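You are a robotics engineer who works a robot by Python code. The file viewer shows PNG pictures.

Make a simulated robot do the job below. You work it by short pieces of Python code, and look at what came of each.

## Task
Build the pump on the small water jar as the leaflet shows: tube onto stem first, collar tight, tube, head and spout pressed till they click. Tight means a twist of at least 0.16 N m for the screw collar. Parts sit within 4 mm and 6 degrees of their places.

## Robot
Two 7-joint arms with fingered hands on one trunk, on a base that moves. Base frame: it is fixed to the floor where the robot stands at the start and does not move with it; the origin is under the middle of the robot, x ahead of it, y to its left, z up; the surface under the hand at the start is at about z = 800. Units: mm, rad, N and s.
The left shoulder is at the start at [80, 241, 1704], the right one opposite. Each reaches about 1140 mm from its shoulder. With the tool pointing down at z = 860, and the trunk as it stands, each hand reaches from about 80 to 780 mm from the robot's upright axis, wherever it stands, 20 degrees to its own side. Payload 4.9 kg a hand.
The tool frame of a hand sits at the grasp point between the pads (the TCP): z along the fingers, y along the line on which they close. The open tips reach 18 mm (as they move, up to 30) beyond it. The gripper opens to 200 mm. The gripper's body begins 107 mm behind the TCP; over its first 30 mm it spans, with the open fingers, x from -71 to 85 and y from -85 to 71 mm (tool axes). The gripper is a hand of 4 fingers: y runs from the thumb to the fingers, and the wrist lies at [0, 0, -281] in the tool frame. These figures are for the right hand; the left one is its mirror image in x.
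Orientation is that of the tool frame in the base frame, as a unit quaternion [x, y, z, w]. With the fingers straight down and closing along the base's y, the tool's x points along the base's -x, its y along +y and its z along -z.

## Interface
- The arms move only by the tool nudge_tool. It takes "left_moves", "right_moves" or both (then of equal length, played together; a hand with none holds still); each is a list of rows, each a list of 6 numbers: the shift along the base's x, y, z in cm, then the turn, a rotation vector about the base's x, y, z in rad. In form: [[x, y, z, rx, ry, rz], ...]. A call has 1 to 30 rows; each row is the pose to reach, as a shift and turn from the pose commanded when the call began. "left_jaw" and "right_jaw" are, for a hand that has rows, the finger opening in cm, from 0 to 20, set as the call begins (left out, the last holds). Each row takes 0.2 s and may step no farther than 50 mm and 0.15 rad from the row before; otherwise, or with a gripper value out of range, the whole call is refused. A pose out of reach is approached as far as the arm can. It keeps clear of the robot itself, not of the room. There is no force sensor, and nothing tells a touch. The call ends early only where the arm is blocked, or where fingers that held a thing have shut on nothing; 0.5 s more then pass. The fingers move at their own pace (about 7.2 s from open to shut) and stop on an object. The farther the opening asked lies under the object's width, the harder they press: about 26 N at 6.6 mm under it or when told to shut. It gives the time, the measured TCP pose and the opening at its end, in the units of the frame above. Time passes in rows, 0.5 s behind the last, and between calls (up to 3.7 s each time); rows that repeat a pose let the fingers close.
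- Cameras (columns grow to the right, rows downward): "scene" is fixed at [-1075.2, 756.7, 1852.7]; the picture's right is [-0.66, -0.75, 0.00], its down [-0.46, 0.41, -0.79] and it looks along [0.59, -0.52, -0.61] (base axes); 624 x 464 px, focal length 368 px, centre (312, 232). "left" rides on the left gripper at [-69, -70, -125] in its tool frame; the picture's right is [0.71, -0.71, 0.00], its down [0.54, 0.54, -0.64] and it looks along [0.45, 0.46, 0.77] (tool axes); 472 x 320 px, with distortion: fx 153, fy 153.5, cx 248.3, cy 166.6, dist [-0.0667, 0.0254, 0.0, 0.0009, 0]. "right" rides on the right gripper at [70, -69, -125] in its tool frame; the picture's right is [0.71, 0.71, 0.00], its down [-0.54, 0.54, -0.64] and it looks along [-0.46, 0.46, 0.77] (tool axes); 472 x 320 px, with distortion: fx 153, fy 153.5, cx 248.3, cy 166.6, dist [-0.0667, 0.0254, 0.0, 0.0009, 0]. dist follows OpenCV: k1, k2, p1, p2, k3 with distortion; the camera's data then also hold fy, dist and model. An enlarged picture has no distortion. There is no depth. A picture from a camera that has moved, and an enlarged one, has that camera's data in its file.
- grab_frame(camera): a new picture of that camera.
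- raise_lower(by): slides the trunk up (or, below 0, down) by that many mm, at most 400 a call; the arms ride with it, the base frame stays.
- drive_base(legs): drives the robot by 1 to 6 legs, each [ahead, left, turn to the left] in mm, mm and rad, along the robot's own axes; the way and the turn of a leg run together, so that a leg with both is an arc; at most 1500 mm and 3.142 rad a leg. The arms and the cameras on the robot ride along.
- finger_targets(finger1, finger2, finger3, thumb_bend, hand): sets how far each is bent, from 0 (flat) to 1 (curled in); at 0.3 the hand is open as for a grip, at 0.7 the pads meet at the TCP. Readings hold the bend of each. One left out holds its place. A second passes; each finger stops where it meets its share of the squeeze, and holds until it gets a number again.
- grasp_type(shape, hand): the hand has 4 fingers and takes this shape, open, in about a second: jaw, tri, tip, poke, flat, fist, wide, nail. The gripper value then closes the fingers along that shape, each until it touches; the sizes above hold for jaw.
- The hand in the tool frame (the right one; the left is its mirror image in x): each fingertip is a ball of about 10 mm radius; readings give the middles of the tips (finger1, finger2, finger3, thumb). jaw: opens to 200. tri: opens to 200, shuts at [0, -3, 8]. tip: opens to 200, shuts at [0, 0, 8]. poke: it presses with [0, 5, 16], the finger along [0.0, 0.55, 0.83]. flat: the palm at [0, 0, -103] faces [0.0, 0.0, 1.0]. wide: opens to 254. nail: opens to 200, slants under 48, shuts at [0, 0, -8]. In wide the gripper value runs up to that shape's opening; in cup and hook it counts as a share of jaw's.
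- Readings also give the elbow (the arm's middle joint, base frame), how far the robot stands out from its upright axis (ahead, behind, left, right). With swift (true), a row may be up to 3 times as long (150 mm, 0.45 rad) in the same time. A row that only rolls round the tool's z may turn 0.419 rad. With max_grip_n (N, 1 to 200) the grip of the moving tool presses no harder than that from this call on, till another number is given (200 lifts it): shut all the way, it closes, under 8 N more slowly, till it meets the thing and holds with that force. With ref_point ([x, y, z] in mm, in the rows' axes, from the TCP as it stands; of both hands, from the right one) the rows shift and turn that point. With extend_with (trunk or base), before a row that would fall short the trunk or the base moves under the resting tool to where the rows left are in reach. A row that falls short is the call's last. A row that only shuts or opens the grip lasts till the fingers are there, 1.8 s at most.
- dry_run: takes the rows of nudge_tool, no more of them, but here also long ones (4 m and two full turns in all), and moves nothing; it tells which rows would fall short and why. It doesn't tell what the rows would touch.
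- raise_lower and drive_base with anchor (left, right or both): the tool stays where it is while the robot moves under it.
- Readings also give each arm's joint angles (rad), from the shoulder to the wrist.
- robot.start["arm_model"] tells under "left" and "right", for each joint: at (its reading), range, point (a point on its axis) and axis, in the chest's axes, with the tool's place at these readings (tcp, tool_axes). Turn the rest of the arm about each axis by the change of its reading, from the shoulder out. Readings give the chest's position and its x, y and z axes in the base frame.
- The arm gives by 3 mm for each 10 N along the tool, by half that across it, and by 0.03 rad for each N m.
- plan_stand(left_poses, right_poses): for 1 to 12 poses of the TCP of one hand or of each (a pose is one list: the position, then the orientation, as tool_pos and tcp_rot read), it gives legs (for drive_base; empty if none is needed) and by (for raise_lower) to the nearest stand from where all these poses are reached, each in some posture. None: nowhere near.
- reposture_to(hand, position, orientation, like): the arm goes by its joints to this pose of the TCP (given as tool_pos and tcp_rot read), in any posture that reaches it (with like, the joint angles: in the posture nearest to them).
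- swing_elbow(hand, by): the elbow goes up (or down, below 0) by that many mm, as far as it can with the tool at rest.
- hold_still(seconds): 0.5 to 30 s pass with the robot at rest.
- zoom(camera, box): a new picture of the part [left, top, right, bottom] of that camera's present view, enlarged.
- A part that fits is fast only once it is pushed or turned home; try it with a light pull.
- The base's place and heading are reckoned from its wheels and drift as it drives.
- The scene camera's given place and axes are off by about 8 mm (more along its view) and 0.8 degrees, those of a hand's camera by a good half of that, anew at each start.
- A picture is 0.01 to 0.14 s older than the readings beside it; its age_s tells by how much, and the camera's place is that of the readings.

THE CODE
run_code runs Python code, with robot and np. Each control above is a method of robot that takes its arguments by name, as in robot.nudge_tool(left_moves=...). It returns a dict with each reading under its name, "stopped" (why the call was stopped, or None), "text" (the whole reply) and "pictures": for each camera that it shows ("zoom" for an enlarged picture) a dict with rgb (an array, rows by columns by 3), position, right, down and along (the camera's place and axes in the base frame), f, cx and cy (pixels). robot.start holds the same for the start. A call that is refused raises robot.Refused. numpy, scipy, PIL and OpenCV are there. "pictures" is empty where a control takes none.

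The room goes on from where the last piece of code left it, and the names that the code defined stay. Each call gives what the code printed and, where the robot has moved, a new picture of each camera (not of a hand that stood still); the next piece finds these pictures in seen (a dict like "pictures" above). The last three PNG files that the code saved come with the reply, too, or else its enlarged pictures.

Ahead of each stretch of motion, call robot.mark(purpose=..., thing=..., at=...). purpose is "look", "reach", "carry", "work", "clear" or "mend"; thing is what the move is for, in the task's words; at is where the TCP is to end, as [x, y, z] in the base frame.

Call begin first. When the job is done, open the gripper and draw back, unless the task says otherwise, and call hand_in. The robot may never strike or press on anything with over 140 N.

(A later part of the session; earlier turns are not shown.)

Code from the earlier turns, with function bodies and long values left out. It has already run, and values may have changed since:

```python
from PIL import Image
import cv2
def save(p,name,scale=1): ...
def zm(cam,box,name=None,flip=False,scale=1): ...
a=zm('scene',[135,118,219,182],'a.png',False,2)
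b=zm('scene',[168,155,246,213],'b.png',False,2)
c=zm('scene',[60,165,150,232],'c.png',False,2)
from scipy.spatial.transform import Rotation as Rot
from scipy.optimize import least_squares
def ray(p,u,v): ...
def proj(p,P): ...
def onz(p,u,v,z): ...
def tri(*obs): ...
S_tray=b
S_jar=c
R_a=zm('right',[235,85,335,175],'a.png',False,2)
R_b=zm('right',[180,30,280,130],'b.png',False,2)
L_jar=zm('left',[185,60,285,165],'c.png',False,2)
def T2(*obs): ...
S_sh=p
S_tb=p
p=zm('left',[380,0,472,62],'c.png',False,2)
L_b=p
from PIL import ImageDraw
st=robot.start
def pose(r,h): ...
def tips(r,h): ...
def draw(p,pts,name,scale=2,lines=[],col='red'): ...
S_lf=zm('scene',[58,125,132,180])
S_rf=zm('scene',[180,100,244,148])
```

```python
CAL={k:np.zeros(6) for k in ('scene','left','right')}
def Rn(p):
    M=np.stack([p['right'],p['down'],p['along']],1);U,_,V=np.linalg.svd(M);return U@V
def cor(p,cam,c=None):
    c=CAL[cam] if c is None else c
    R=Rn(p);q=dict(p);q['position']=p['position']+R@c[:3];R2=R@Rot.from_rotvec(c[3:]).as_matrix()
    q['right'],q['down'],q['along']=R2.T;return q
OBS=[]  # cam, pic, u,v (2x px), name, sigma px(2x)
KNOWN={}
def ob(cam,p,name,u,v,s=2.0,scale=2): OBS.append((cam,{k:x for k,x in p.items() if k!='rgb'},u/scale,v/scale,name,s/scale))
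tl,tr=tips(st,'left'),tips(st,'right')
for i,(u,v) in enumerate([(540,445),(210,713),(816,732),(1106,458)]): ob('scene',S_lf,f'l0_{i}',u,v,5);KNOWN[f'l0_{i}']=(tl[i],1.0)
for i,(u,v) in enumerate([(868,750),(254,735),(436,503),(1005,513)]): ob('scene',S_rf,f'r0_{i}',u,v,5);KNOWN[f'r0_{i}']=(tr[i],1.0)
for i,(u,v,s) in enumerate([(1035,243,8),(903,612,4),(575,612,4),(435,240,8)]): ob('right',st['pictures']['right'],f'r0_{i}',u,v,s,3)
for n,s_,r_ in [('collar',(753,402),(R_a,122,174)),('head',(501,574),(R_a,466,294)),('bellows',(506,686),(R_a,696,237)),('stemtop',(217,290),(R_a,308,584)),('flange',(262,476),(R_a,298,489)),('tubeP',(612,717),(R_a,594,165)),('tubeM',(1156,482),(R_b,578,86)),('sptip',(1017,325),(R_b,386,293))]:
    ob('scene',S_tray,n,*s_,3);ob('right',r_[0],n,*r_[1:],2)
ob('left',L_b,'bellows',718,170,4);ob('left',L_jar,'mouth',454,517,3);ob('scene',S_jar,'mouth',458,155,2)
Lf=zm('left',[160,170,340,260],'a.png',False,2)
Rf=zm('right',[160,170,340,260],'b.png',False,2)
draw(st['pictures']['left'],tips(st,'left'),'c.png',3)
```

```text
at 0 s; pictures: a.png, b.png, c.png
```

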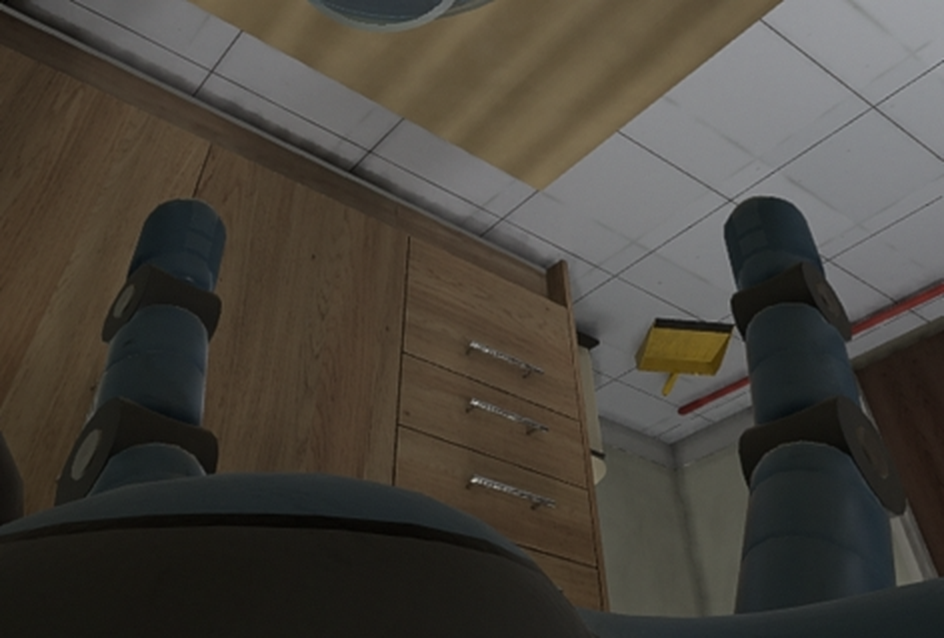

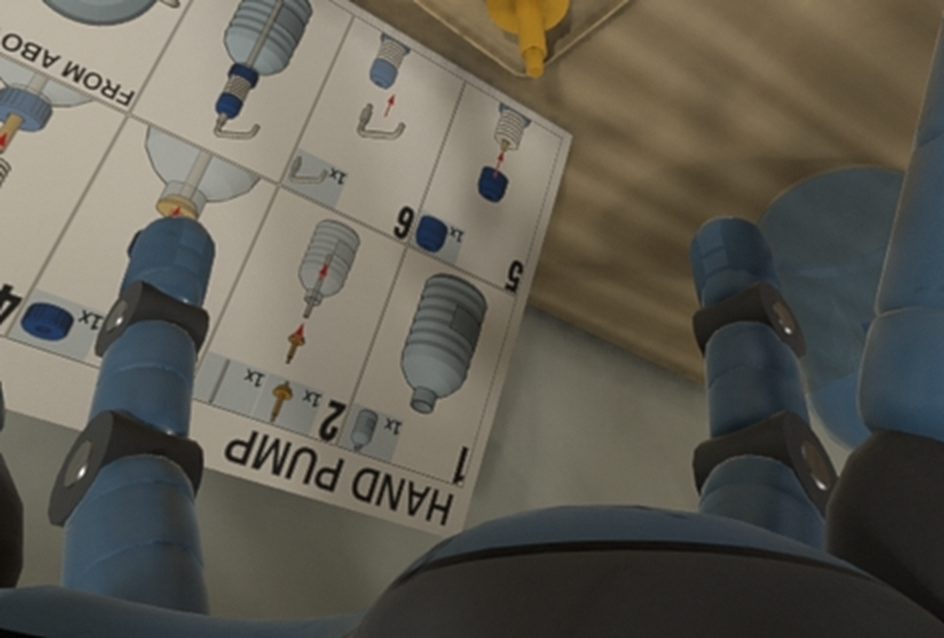

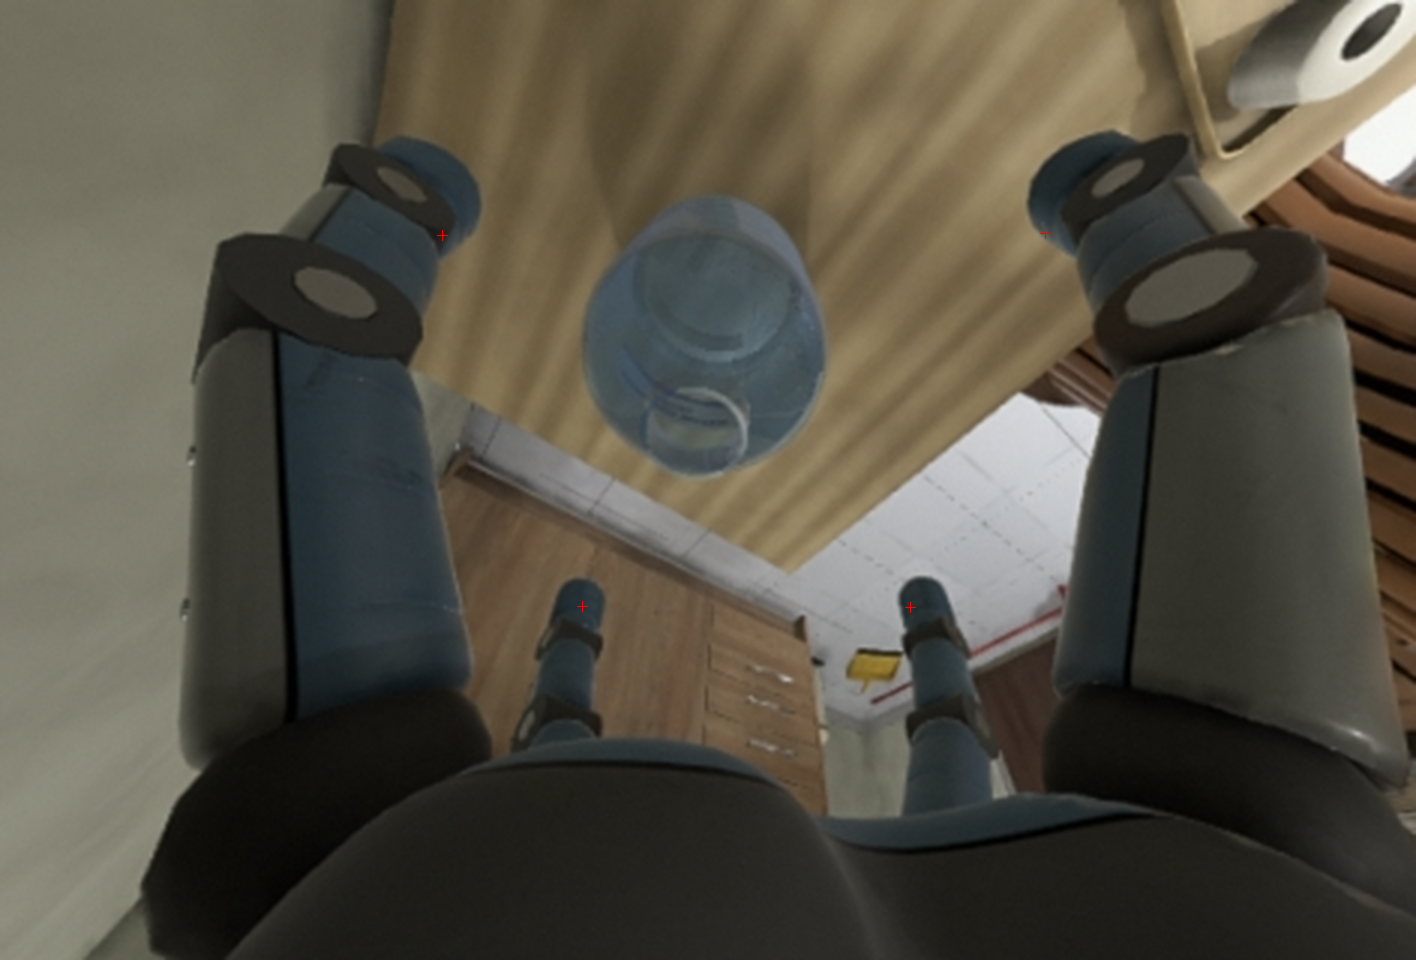

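```python
Ln1=zm('left',[80,45,165,120]);Ln2=zm('left',[350,45,440,120]);Rn1=zm('right',[85,65,165,145]);Rn2=zm('right',[325,65,405,145])
def mosaic(ps,name,cols=2,scale=1):
    ims=[Image.fromarray(p['rgb']) if isinstance(p,dict) else p for p in ps]
    ims=[i.resize((int(i.width*scale),int(i.height*scale)),Image.LANCZOS) for i in ims]
    w=max(i.width for i in ims);h=max(i.height for i in ims);rows=-(-len(ims)//cols)
    M=Image.new('RGB',(w*cols,h*rows))
    for k,i in enumerate(ims): M.paste(i,((k%cols)*w,(k//cols)*h))
    M.save(name)
mosaic([Ln1,Ln2,Rn1,Rn2],'a.png')
```

```text
at 0 s; pictures: a.png
```

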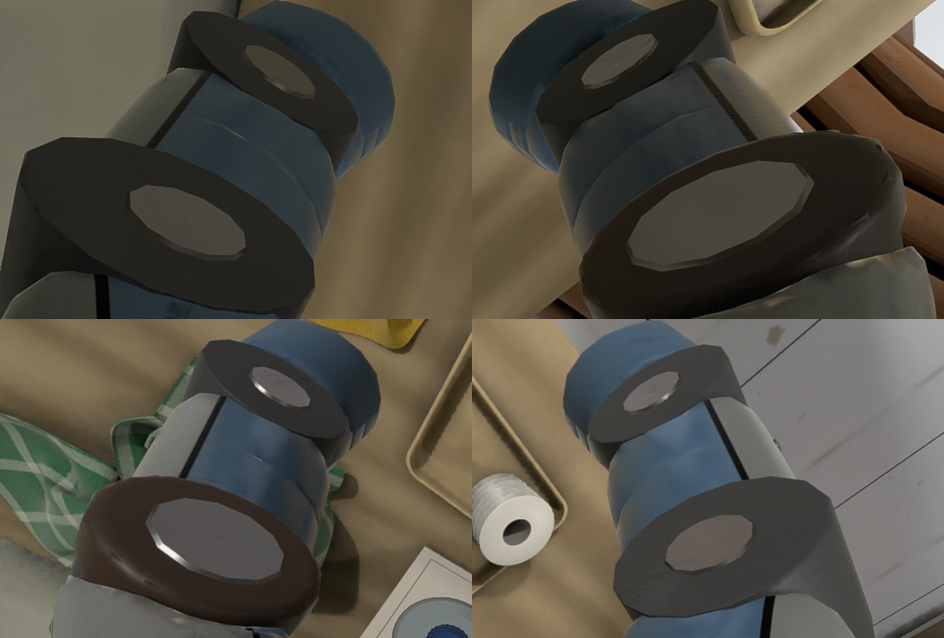

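```python
HOBS=[] # cam,pic,u,v,hand pose,(dir),(side),joint,sigma
def hob(cam,p,h,d,s,j,u,v,scale,sig,r=None):
    HOBS.append((cam,{k:x for k,x in p.items() if k!='rgb'},u/scale,v/scale,pose(r or st,h),np.array(d+(0,),float),np.array(s+(0,),float),j,sig))
for p,h,d,s,a_,b_,sc in [(Ln1,'left',(-1,0),(0,-1),(188,220),(279,69),1),(Ln2,'left',(0,-1),(-1,0),(247,214),(148,60),1),(Rn1,'right',(0,-1),(1,0),(217,220),(281,67),1),(Rn2,'right',(1,0),(0,-1),(237,223),(178,71),1),
    (Lf,'left',(0,1),(-1,0),(86,457),(124,300),2),(Lf,'left',(1,0),(0,-1),(866,454),(826,299),2),(Rf,'right',(-1,0),(0,-1),(78,466),(117,317),2),(Rf,'right',(0,1),(1,0),(816,467),(785,319),2)]:
    hob(h,p,h,d,s,0,*a_,sc,0.4);hob(h,p,h,d,s,1,*b_,sc,0.4)
for p,h,d,s,a_,b_ in [(S_lf,'left',(0,1),(1,0),(194,468),(196,629)),(S_lf,'left',(0,-1),(1,0),(969,263),(1071,385)),(S_lf,'left',(1,0),(0,1),(653,478),(732,642)),(S_lf,'left',(-1,0),(0,1),None,(467,372)),
    (S_rf,'right',(0,1),(1,0),(288,478),(268,644)),(S_rf,'right',(0,-1),(1,0),(940,298),(1004,432)),(S_rf,'right',(1,0),(0,1),(752,487),(807,656)),(S_rf,'right',(-1,0),(0,1),None,(389,416))]:
    if a_: hob('scene',p,h,d,s,0,*a_,2,0.8)
    hob('scene',p,h,d,s,1,*b_,2,0.8)
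OBS[:]=[o for o in OBS if not(o[0]=='right' and o[4].startswith('r0_'))]
ob('left',Lf,'tabFL',541,190,2);ob('scene',S_tb,'tabFL',411,677,2)
ob('right',Rf,'leafBL',573,134,2);ob('scene',S_tb,'leafBL',739,261,2)
ob('right',Rf,'leafTL',463,535,3);ob('scene',S_lf,'leafTL',1138,270,3)
ob('right',st['pictures']['right'],'tabFL',1245,546,3,3)
LM={}
def bundle(verbose=True):
    global HP
    names=sorted({o[4] for o in OBS});names=[n for n in names if n in KNOWN or sum(o[4]==n for o in OBS)>1]
    X0=[]
    for n in names:
        X0.append(KNOWN[n][0] if n in KNOWN else tri(*[(cor(o[1],o[0]),o[2],o[3]) for o in OBS if o[4]==n])[0])
    cams=['scene','left','right']
    x0=np.concatenate([np.concatenate([CAL[c] for c in cams]),[95,14,-55,110,13,-17,14],np.ravel(X0)])
    def res(x,rep=False):
        c={k:x[6*i:6*i+6] for i,k in enumerate(cams)};hp=x[18:25];P=dict(zip(names,x[25:].reshape(-1,3)));r=[]
        r+=list(c['scene']/[8,8,14,.014,.014,.014])
        for k in cams[1:]: r+=list(c[k]/[6,6,8,.009,.009,.009])
        for cam,p,u,v,n,s in OBS:
            if n not in P: continue
            q=cor(p,cam,c[cam]);dep=(P[n]-q['position'])@q['along']
            e=proj(q,P[n])[0]-[u,v];s2=np.hypot(s,0.4*p['f']/dep if cam!='scene' else 0);r+=list(e/s2)
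            if rep and np.abs(e/s2).max()>1.5: print('  res',cam,n,e*dep/p['f'])
        for n in names:
            if n in KNOWN: r+=list((P[n]-KNOWN[n][0])/KNOWN[n][1])
        for cam,p,u,v,(tp,tR),d,s,j,sig in HOBS:
            w=hp[6] if (j==0 and d[1]==-1) else hp[3*j+1]
            W=tp+tR.apply(d*hp[3*j]+s*w+[0,0,hp[3*j+2]]);q=cor(p,cam,c[cam]);dep=(W-q['position'])@q['along']
            e=(proj(q,W)[0]-[u,v])*dep/p['f'];r+=list(e/sig)
            if rep and np.abs(e/sig).max()>1.5: print('  hres',cam,d,j,e)
        return np.array(r)
    s=least_squares(res,x0,loss='soft_l1',f_scale=2,x_scale='jac')
    for i,k in enumerate(cams): CAL[k]=s.x[6*i:6*i+6]
    HP=s.x[18:25];LM.update(dict(zip(names,s.x[25:].reshape(-1,3))))
    sd=np.sqrt(np.diag(np.linalg.inv(s.jac.T@s.jac)))
    if verbose:
        res(s.x,True);print('cost',s.cost,len(s.fun),HP)
        for i,k in enumerate(cams): print(k,CAL[k][:3],np.degrees(CAL[k][3:]),'+-',sd[6*i:6*i+3],np.degrees(sd[6*i+3:6*i+6]))
        for n,e in zip(names,sd[25:].reshape(-1,3)):
            if n not in KNOWN: print(n,LM[n],e)
bundle()
```

```text
res right leafTL [-0.7   3.14]
  hres left [0. 1. 0.] 0 [-0.06 -0.72]
  hres left [1. 0. 0.] 0 [0.78 0.  ]
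cost 18.909204684903653 170 [ 92.84  10.75 -58.16 106.75   9.97 -18.5   11.74]
scene [-0.55 -9.37  3.33] [0.2  0.44 0.03] +- [3.98 4.77 1.98] [0.13 0.12 0.08]
left [-2.24  5.16  7.18] [-0.17 -0.12  0.21] +- [0.38 0.62 0.63] [0.14 0.12 0.09]
right [ 4.18 -2.37 -3.43] [ 0.14  0.04 -0.03] +- [0.4  0.58 0.65] [0.1  0.12 0.09]
bellows [489.01 111.27 854.23] [0.79 0.74 1.11]
collar [637.24 -59.07 829.49] [1.26 0.85 1.68]
flange [685.68  99.24 839.72] [1.4  0.92 1.55]
head [568.21  72.57 843.75] [1.07 0.85 1.37]
leafBL [763.97 245.4  803.6 ] [2.33 1.81 2.57]
leafTL [ 911.63  264.49 1064.62] [2.61 1.08 1.66]
mouth [ 662.67  502.94 1049.91] [0.87 0.6  0.95]
sptip [ 608.57 -149.96  838.56] [1.23 0.89 1.75]
stemtop [686.03  99.35 910.43] [1.26 0.87 1.39]
tabFL [315.97 719.73 798.87] [1.93 1.36 1.87]
tubeM [ 511.2  -141.01  820.66] [0.98 0.85 1.53]
tubeP [501.17  74.48 821.16] [1.03 0.9  1.33]
at 0 s; pictures: none, as the robot has not moved
```

```python
def circ(c,r,n=(0,0,1),k=48):
    n=np.array(n,float);n/=np.linalg.norm(n);a=np.cross(n,[1,0,0] if abs(n[0])<.9 else [0,1,0]);a/=np.linalg.norm(a);b=np.cross(n,a);t=np.linspace(0,2*np.pi,k)
    return np.array(c)+r*(np.outer(np.cos(t),a)+np.outer(np.sin(t),b))
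def rz(p,u,v,xy,scale=2):
    "closest approach of a pixel's ray to the upright axis at xy: (signed radius, z)"
    o,d=ray(p,u/scale,v/scale);t=((np.array(xy[:2])-o[:2])@d[:2])/(d[:2]@d[:2]);P=o+t*d;e=P[:2]-xy[:2]
    return round(float((e[0]*d[1]-e[1]*d[0])/np.linalg.norm(d[:2])),1),round(float(P[2]),1)
def zat(cam,P,w,name=None,scale=2):
    g=robot.grab_frame(camera=cam)['pictures'][cam];u,v=proj(cor(g,cam),P)[0];H,W=g['rgb'].shape[:2];h=w*H/W
    u=np.clip(u,w/2,W-w/2);v=np.clip(v,h/2,H-h/2)
    return zm(cam,[u-w/2,v-h/2,u+w/2,v+h/2],name,False,scale)
S_stem=zat('scene',LM['flange']+[0,0,20],32,'a.png');print(S_stem['f'])
S_sp=zat('scene',LM['sptip']+[50,0,0],32,'b.png')
S_hb=zat('scene',LM['tubeP']+[20,10,10],32,'c.png')
```

```text
5892.8
at 0 s; pictures: a.png, b.png, c.png
```

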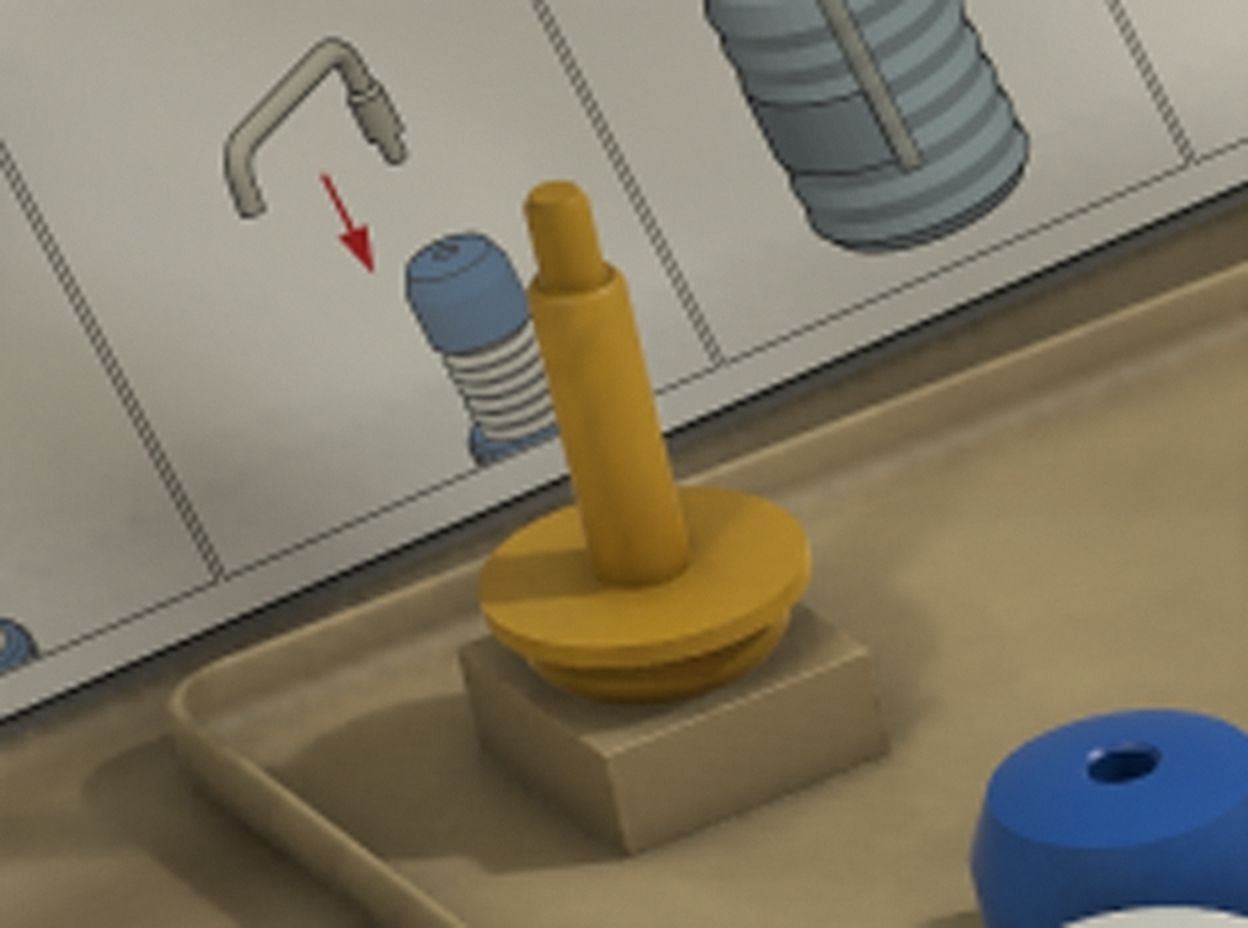

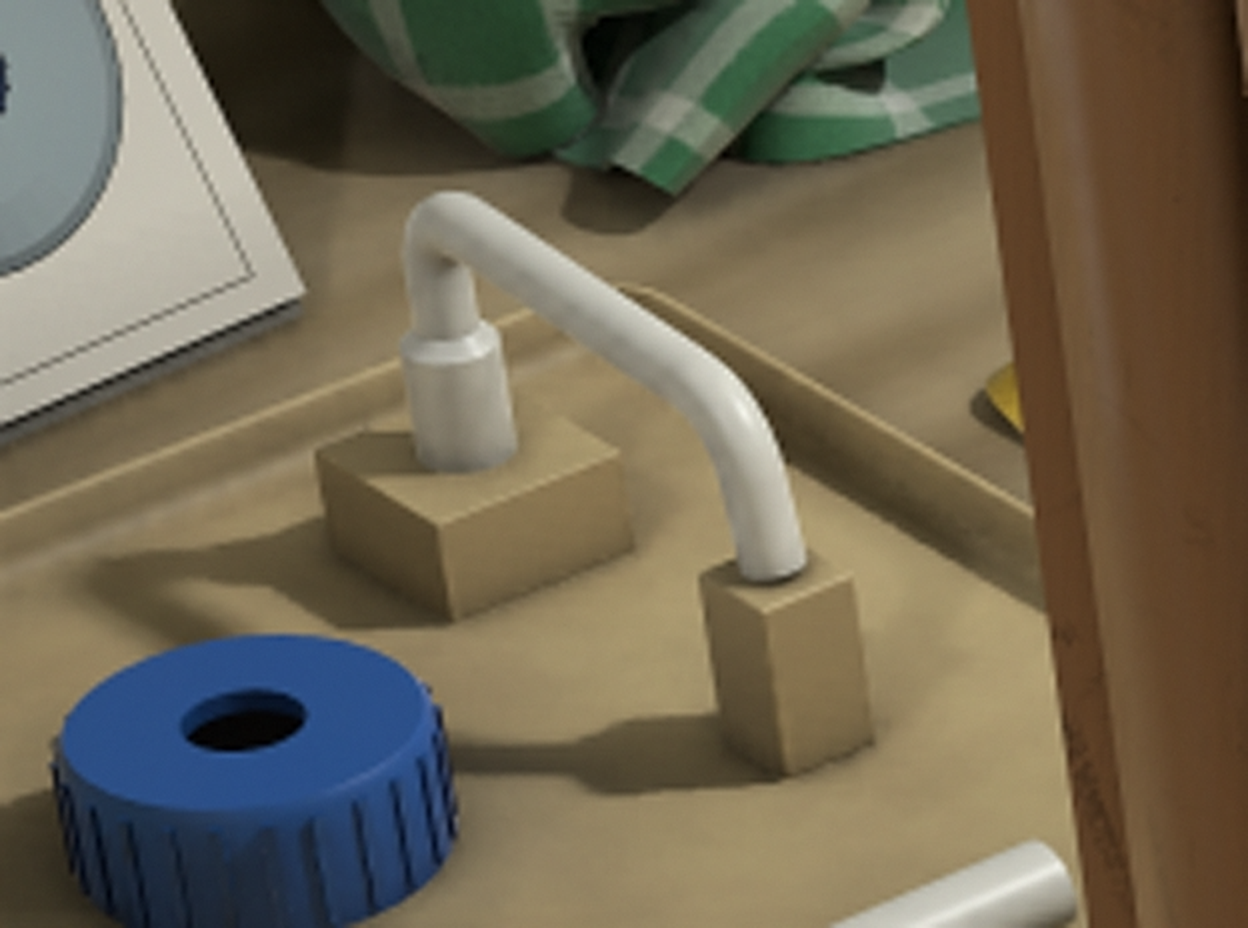

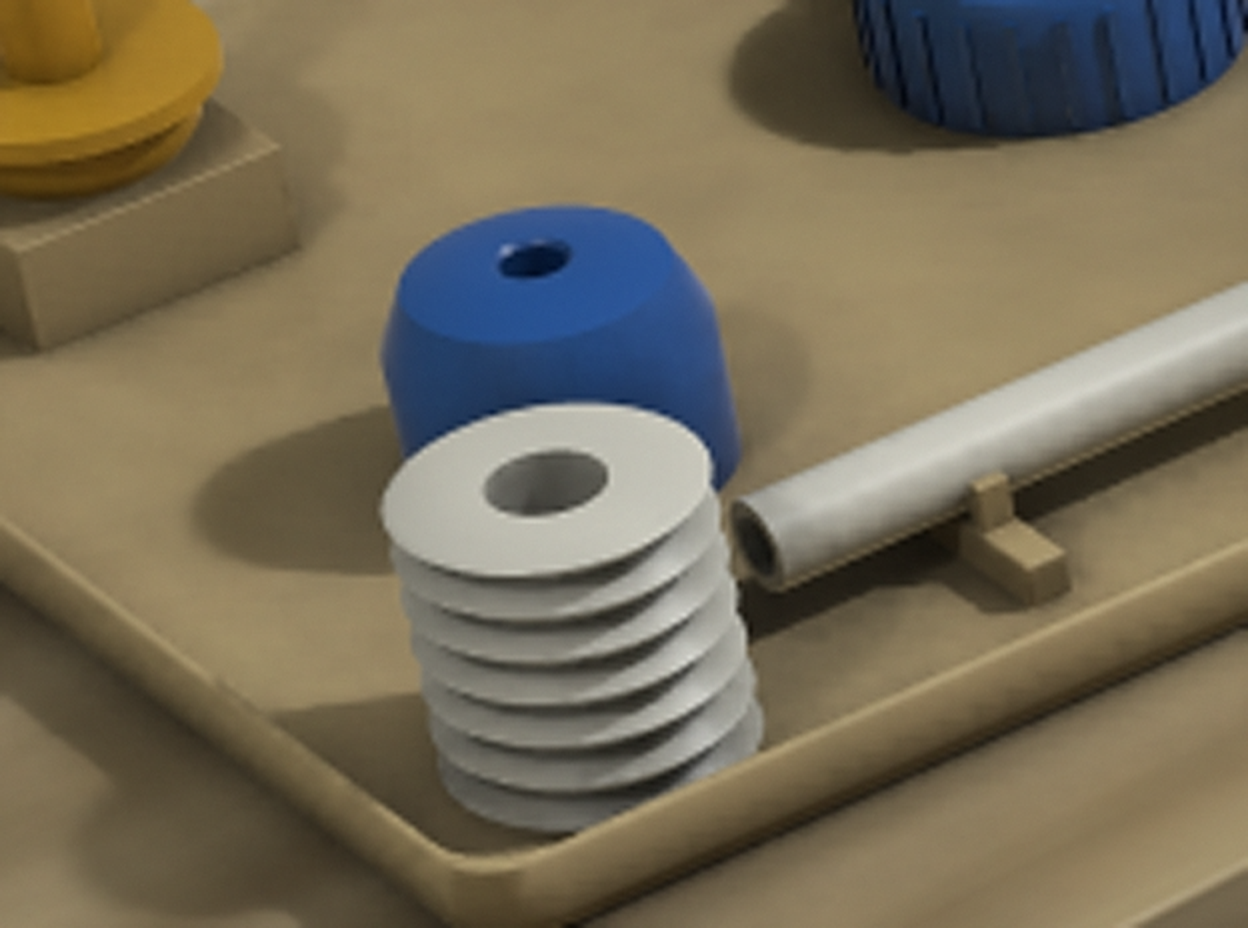

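```python
q=cor(S_stem,'scene');ax=LM['flange']
for n,u,v in [('top',553,190),('pinL',532,245),('pinR',598,235),('shL',530,290),('shR',622,272),('shaftL',588,545),('shaftR',684,530),('flL',480,595),('flR',808,540),('plugL',532,662),('plugR',790,615)]: print('stem',n,rz(q,u,v,ax))
print('block',onz(q,606/2,754/2,823),onz(q,630/2,854/2,803),onz(q,460/2,655/2,823),onz(q,866/2,648/2,823))
q=cor(S_hb,'scene')
for n,u,v in [('holeL',485,492),('holeR',608,474),('L',383,515),('R',712,465),('botL',440,770),('botR',765,725)]: print('bell',n,rz(q,u,v,LM['bellows']))
for n,u,v in [('holeL',499,264),('holeR',571,253),('L',398,295),('R',670,252),('midL',381,360),('midR',716,310),('botR',740,450)]: print('head',n,rz(q,u,v,LM['head']))
q=cor(S_sp,'scene')
for n,u,v in [('holeL',181,727),('holeR',307,713),('L',60,745),('R',432,700),('botL',68,875),('botR',458,830)]: print('collar',n,rz(q,u,v,LM['collar']))
q=cor(S_jar,'scene')
for n,u,v in [('L',365,178),('R',551,132),('inL',374,176),('inR',543,134),('neckL',392,245),('neckR',576,205),('shL',282,410),('shR',805,315),('botL',452,830),('botR',946,710)]: print('jar',n,rz(q,u,v,LM['mouth']))
q=cor(R_b,'right')
print('tube',[onz(q,u/2,v/2,821) for u,v in [(590,66),(564,106),(937,484),(908,507)]])
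print('rests',[onz(q,u/2,v/2,812) for u,v in [(692,112),(604,230),(912,390),(826,474)]])
AM=st['arm_model']
def fk(h,qj,r=None):
    m=AM[h];R=np.eye(3);t=np.zeros(3);pts=[]
    for i in range(7):
        p=R@np.array(m['point'][i])+t;a=R@np.array(m['axis'][i]);pts.append(p)
        Ri=Rot.from_rotvec(a/np.linalg.norm(a)*(qj[i]-m['at'][i])).as_matrix()
        R=Ri@R;t=Ri@(t-p)+p
    return R@np.array(m['tcp'])+t,R@np.array(m['tool_axes']).T,np.array(pts)
print(fk('left',st['left_joint angles'])[:2])
DOWN=Rot.from_quat([0,1,0,0])
def Rz(deg): return Rot.from_euler('z',deg,degrees=True)
CMD={h:pose(st,h) for h in ('left','right')}
def rows_of(h,poses):
    p0,R0=CMD[h];return [list(map(float,np.r_[(np.array(p)-p0)/10,(R*R0.inv()).as_rotvec()])) for p,R in poses]
d=robot.dry_run(left_moves=rows_of('left',[((686,99,980),DOWN),((686,99,870),DOWN),((686,99,1000),DOWN),((560,260,1120),DOWN),((560,260,1060),DOWN),((560,260,1330),DOWN),((663,503,1330),DOWN),((663,503,1085),DOWN),((637,-59,1000),DOWN),((637,-59,835),DOWN)]))
print(d)
```

```text
stem top (-0.7, 911.7)
stem pinL (-6.0, 902.5)
stem pinR (4.6, 902.3)
stem shL (-7.9, 894.4)
stem shR (7.0, 894.9)
stem shaftL (-8.5, 845.9)
stem shaftR (7.2, 845.5)
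stem flL (-27.3, 840.3)
stem flR (26.5, 839.7)
stem plugL (-21.7, 826.0)
stem plugR (20.9, 826.1)
block [661.87 122.37 823.  ] [662.47 122.2  803.  ] [708.36 125.97 823.  ] [664.73  73.24 823.  ]
bell holeL (-9.5, 854.2)
bell holeR (9.5, 853.6)
bell L (-25.4, 853.4)
bell R (25.4, 852.2)
bell botL (-25.4, 805.1)
bell botR (25.4, 802.7)
head holeL (-5.8, 843.9)
head holeR (5.7, 843.7)
head L (-22.5, 841.4)
head R (21.2, 841.0)
head midL (-27.3, 830.0)
head midR (26.6, 828.8)
head botR (25.9, 801.6)
collar holeL (-11.0, 830.1)
collar holeR (10.5, 829.4)
collar L (-31.7, 830.0)
collar R (32.0, 828.9)
collar botL (-34.5, 804.5)
collar botR (32.7, 802.7)
jar L (-27.4, 1050.2)
jar R (27.3, 1050.2)
jar inL (-24.8, 1050.1)
jar inR (24.9, 1050.2)
jar neckL (-27.7, 1025.8)
jar neckR (26.4, 1023.6)
jar shL (-75.3, 981.2)
jar shR (79.2, 966.4)
jar botL (-79.8, 814.5)
jar botR (78.1, 803.5)
tube [array([ 504.31, -141.63,  821.  ]), array([ 518.9 , -140.48,  821.  ]), array([494.31,  74.34, 821.  ]), array([509.49,  73.95, 821.  ])]
rests [array([ 486.36, -105.41,  812.  ]), array([ 535.43, -102.43,  812.  ]), array([480.21,  35.49, 812.  ]), array([528.19,  38.19, 812.  ])]
(array([ 655.93,  457.24, -575.29]), array([[-1.  , -0.  ,  0.01],
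       [-0.  ,  1.  ,  0.  ],
       [-0.01,  0.  , -1.  ]]))
{'stopped': None, 'text': 'left hand would fall short: row 9, 10 (row 9: the arm would meet the other arm; short by 80.0 mm and 0.0 rad; the last pose is in reach with the trunk moved by -650.0 mm; with extend_with the robot looks for a place from which the rows are in reach)\nleft fingertips at the last pose, as now bent (base frame): [[746.0, -61.0, 828.0], [636.0, 49.0, 828.0], [526.0, -61.0, 827.0], [636.0, -171.0, 827.0]]', 'left hand would fall short': 'row 9, 10 (row 9: the arm would meet the other arm; short by 80.0 mm and 0.0 rad; the last pose is in reach with the trunk moved by -650.0 mm; with extend_with the robot looks for a place from which the rows are in reach)', 'left fingertips at the last pose, as now bent (base frame)': [[746.0, -61.0, 828.0], [636.0, 49.0, 828.0], [526.0, -61.0, 827.0], [636.0, -171.0, 827.0]], 'pictures': {}}
at 0 s; pictures: scene
```

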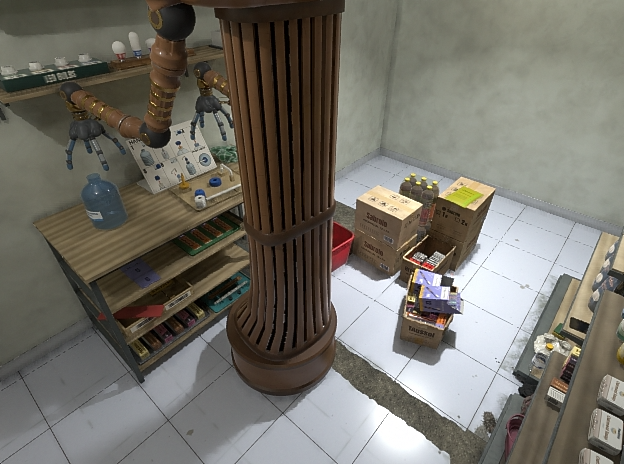

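```python
S_fl=zm('scene',[0,290,150,401],'a.png',False,2)
S_sh2=zm('scene',[0,50,100,124],'b.png',False,2)
q=cor(S_tb,'scene');print('table back',onz(q,160/2,402/2,800),onz(q,655/2,202/2,800),'front',onz(q,1165/2,285/2,800))
print(robot.grab_frame(camera='scene')['text'])
```

```text
table back [895.4  789.57 800.  ] [964.68 263.   800.  ] front [409.18 -87.56 800.  ]
taken
at 0 s; pictures: a.png, b.png
```

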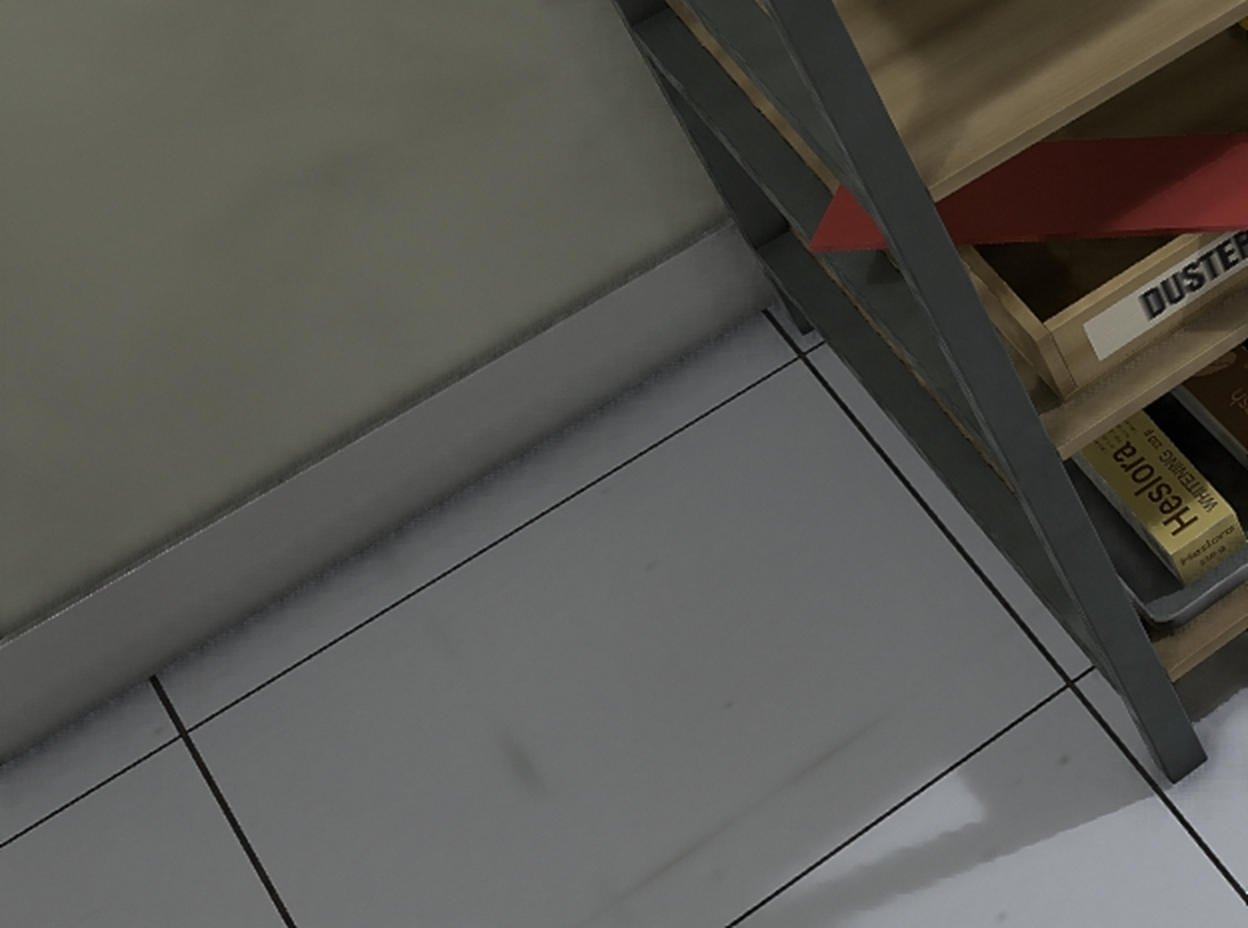

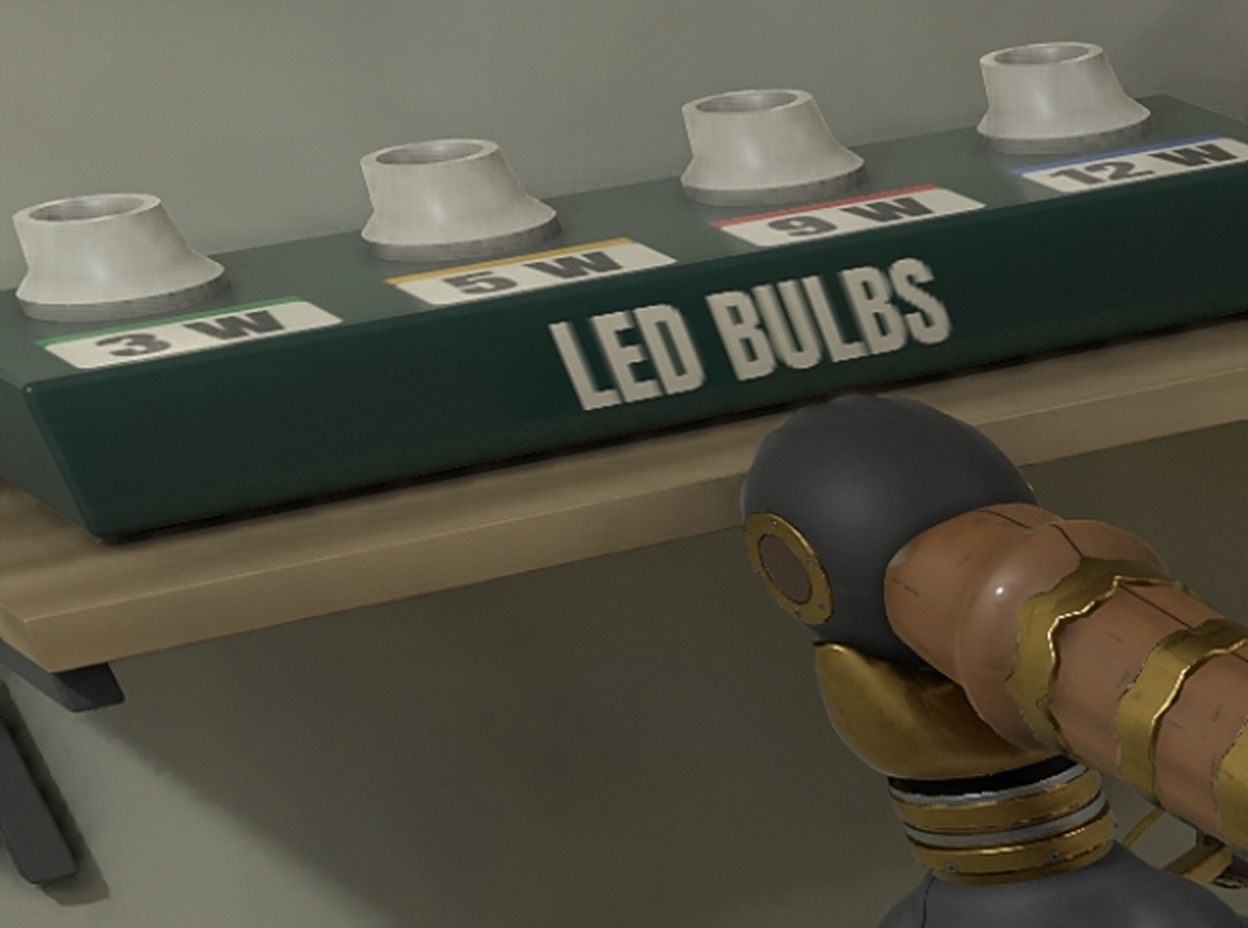

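```python
q=cor(S_fl,'scene');A=onz(q,152/2,677/2,0);B=onz(q,764/2,310/2,0);print(A,B)
dw=(B-A)/np.linalg.norm(B-A);nw=np.array([-dw[1],dw[0],0]);print(nw);W0=A+nw*12
def onplane(p,u,v,P0,n):
    o,d=ray(p,u,v);return o+d*((np.array(P0)-o)@n)/(d@n)
q=cor(S_sh,'scene')
for u,v in [(940,226),(520,296),(700,262)]: print('shelf back',onplane(q,u/2,v/2,W0,nw))
print('bracket bottom',onplane(q,20/2,578/2,W0-10*nw,nw),onplane(q,897/2,367/2,W0-10*nw,nw))
zs=onplane(q,940/2,226/2,W0,nw)[2]
for u,v in [(8,478),(280,418),(600,352),(1060,258)]:
    P=onz(q,u/2,v/2,zs);print('front',P,(P-W0)@nw)
print('jar to wall',(LM['mouth']-W0)@nw,'stem',(LM['flange']-W0)@nw)
```

```text
[ 863.61 1187.44    0.  ] [910.54 790.29   0.  ]
[0.99 0.12 0.  ]
shelf back [1049.21 -280.97 1418.96]
shelf back [ 991.41  208.11 1425.29]
shelf back [1014.13   15.88 1426.56]
bracket bottom [ 923.22  700.02 1279.61] [1027.92 -186.06 1282.9 ]
front [ 690.36  683.19 1418.96] -243.21709795169411
front [ 723.93  489.78 1418.96] -232.58489260821844
front [ 756.31  217.17 1418.96] -232.41660393321314
front [ 814.37 -300.47 1418.96] -235.5068318828516
jar to wall -291.8746750127112 stem -316.39574589409324
at 0 s; pictures: none, as the robot has not moved
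```

```python
def Rv(axis,deg): a=np.array(axis,float);return Rot.from_rotvec(a/np.linalg.norm(a)*np.radians(deg))
def Rtube(psi,alpha): # hand level, pointing to azimuth alpha, tube's +y end up
    return Rz(alpha-90)*Rv([1,0,0],90)*Rz(psi)*DOWN
def dry(h,poses):
    d=robot.dry_run(**{h+'_moves':rows_of(h,poses)});return d['text'].split('\n')[0]
for psi in (-45,-135,135):
  for dz in (0,80):
    G=Rz(psi+2.7)*DOWN
    print(psi,dz,dry('right',[((505,-14,930+dz),G),((505,-14,835+dz),G),((505,-14,1020+dz),G),((500,240,1020+dz),Rtube(psi,55)),((500,240,930+dz),Rtube(psi,55))]))
GL=Rz(-62)*DOWN
tilt=Rv(np.cross([0,0,1],-nw),14)
for dz in (0,80,180):
    up=tilt.apply([0,0,1]);M=LM['mouth']+[0,0,dz]
    print(dz,dry('left',[((686,200,1000+dz),GL),((500,240,1060+dz),GL),(M+up*285,tilt*GL),(M+up*150,tilt*GL),(M+[0,0,100],GL),(M+[0,0,160],GL),(M+[0,0,30],GL)]))
print(robot.plan_stand(left_poses=[[705,-145,850,*GL.as_quat()],[637,-59,830,*GL.as_quat()],[663,503,1210,*GL.as_quat()]])['text'])
```

```text
-45 0 every row is in reach
-45 80 every row is in reach
-135 0 every row is in reach
-135 80 every row is in reach
135 0 every row is in reach
135 80 every row is in reach
0 every row is in reach
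80 every row is in reach
180 every row is in reach
legs: [[0.0, 0.0, -0.262]]
by: -400.0
at 0 s; pictures: scene
```

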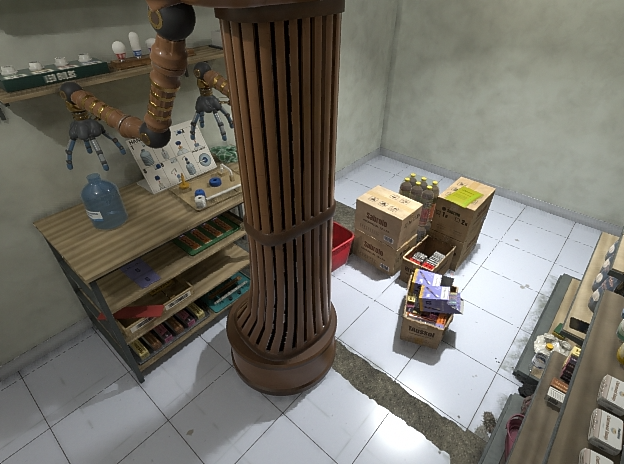

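```python
from scipy.interpolate import PchipInterpolator
from scipy.spatial.transform import Slerp
def path(h,wps,n=None,vmax=38,wmax=0.12,start=None,ease=True):
    W=[start or CMD[h]]+[(np.array(p,float),R) for p,R in wps]
    seg=[max(np.linalg.norm(b[0]-a[0])/vmax,(b[1]*a[1].inv()).magnitude()/wmax,1e-3) for a,b in zip(W,W[1:])]
    s=np.r_[0,np.cumsum(seg)]
    if n is None: n=min(30,max(2,int(np.ceil(s[-1]*1.25))+1))
    t=np.arange(1,n+1)/n
    if ease:
        a=0.25;vm=1/(1-a);t=np.where(t<a,vm*t*t/(2*a),np.where(t>1-a,1-vm*(1-t)**2/(2*a),vm*(t-a/2)))
    u=np.clip(t*s[-1],0,s[-1]);P=PchipInterpolator(s,np.array([w[0] for w in W]))(u);Rs=Slerp(s,Rot.concatenate([w[1] for w in W]))(u)
    return [(P[i],Rs[i]) for i in range(n)]
last=st;LOG=[]
def go(left=None,right=None,quiet=False,**kw):
    global last
    a=dict(kw)
    if left: a['left_moves']=rows_of('left',left)
    if right: a['right_moves']=rows_of('right',right)
    r=robot.nudge_tool(**a);last=r;LOG.append({k:v for k,v in r.items() if k!='pictures'})
    for h,p in (('left',left),('right',right)):
        if p: CMD[h]=(np.array(p[-1][0],float),p[-1][1])
    if r['stopped'] or 'short' in r['text']: print('!!!',r['text'])
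    if not quiet: rep(r)
    return r
def rep(r):
    for h in ('left','right'):
        p,R=pose(r,h);print(h,p,'err',p-CMD[h][0],np.degrees((R*CMD[h][1].inv()).as_rotvec()),'open',r[h+'_opening'],r[h+'_fingertips'],'q',r[h+'_joint angles'])
    print('t',r['time_s'],'chest',r['chest position'],r['robot x, y, heading'])
tdir=(LM['tubeP']-LM['tubeM']);print(np.linalg.norm(tdir));tdir/=np.linalg.norm(tdir)
tyaw=np.degrees(np.arctan2(tdir[1],tdir[0]))-90
GR=Rz(-135+tyaw)*DOWN;gp=LM['tubeP']-88*tdir
pr=[gp[0],gp[1],885];pl=[686,99.3,965]
PR=path('right',[((gp[0]+8,gp[1]-5,950),GR),(pr,GR)],26)
PL=path('left',[((655,300,1110),Rz(-25)*DOWN),((682,115,1020),GL),(pl,GL)],26)
print(robot.dry_run(left_moves=rows_of('left',PL),right_moves=rows_of('right',PR))['text'])
```

```text
215.72662360839658
every row is in reach
left fingertips at the last pose, as now bent (base frame): [[736.0, 0.0, 958.0], [782.0, 149.0, 958.0], [633.0, 195.0, 957.0], [588.0, 46.0, 957.0]]
right fingertips at the last pose, as now bent (base frame): [[578.0, 66.0, 877.0], [585.0, -88.0, 877.0], [431.0, -96.0, 878.0], [423.0, 59.0, 877.0]]
at 0 s; pictures: scene
```

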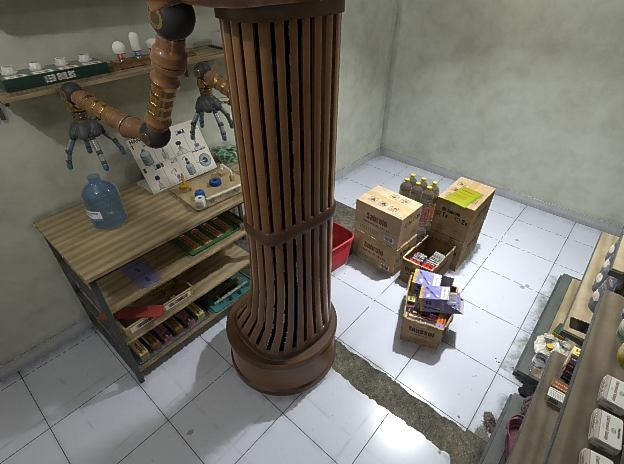

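```python
robot.mark(purpose='reach',thing='tube and stem',at=[float(gp[0]),float(gp[1]),838.0])
r=go(left=PL,right=PR,left_jaw=4.0,right_jaw=5.2);r1=r
print(r['text'])
```

```text
left [685.7  98.3 967. ] err [-0.3 -1.   2. ] [-0.06 -0.1  -0.01] open 39.7 [[-29.5, 0.0, 7.4], [-0.3, 30.4, 8.2], [29.5, -0.6, 8.1], [-0.1, -30.0, 7.7]] q [-0.098, 0.389, -0.208, 1.154, 0.079, -1.529, 0.777]
right [506.  -15.3 885.4] err [ 0.74 -1.88  0.4 ] [ 0.06  0.15 -0.02] open 52.5 [[36.2, 0.4, 7.9], [0.4, 36.5, 8.6], [-35.6, 0.3, 7.9], [0.8, -35.9, 8.1]] q [-0.414, 0.075, -0.086, 1.37, 0.007, -1.442, 1.236]
t 6.3 chest [5.1, 0.7, 1703.4] [-3.9, -4.7, 0.0]
time_s: 6.3
left_tool_pos: [685.7, 98.3, 967.0]
left_tcp_rot: [0.515, 0.857, 0.0, 0.001]
left_opening: 39.7
left_shape: jaw
left_bend: [0.62, 0.62, 0.62, 0.62]
left_fingertips: [[-29.5, 0.0, 7.4], [-0.3, 30.4, 8.2], [29.5, -0.6, 8.1], [-0.1, -30.0, 7.7]]
left_joint angles: [-0.098, 0.389, -0.208, 1.154, 0.079, -1.529, 0.777]
left_elbow: [286.3, 211.3, 1307.7]
right_tool_pos: [506.0, -15.3, 885.4]
right_tcp_rot: [0.915, 0.404, -0.001, -0.001]
right_opening: 52.5
right_shape: jaw
right_bend: [0.6, 0.6, 0.6, 0.59]
right_fingertips: [[36.2, 0.4, 7.9], [0.4, 36.5, 8.6], [-35.6, 0.3, 7.9], [0.8, -35.9, 8.1]]
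right_joint angles: [-0.414, 0.075, -0.086, 1.37, 0.007, -1.442, 1.236]
right_elbow: [148.3, -209.5, 1259.7]
left joints allow a turn about the tool's z of: [4.363, -2.269]
right joints allow a turn about the tool's z of: [1.745, -4.189]
trunk travel left (down, up): [-722.0, 118.0]
robot x, y, heading: [-3.9, -4.7, 0.0]
stands out: [763.0, 300.0, 327.0, 344.0]
chest position: [5.1, 0.7, 1703.4]
chest axes: [[1.0, 0.0, -0.0035], [0.0, 1.0, -0.0002], [0.0035, 0.0002, 1.0]]
at 6 s; pictures: scene, right, left
```

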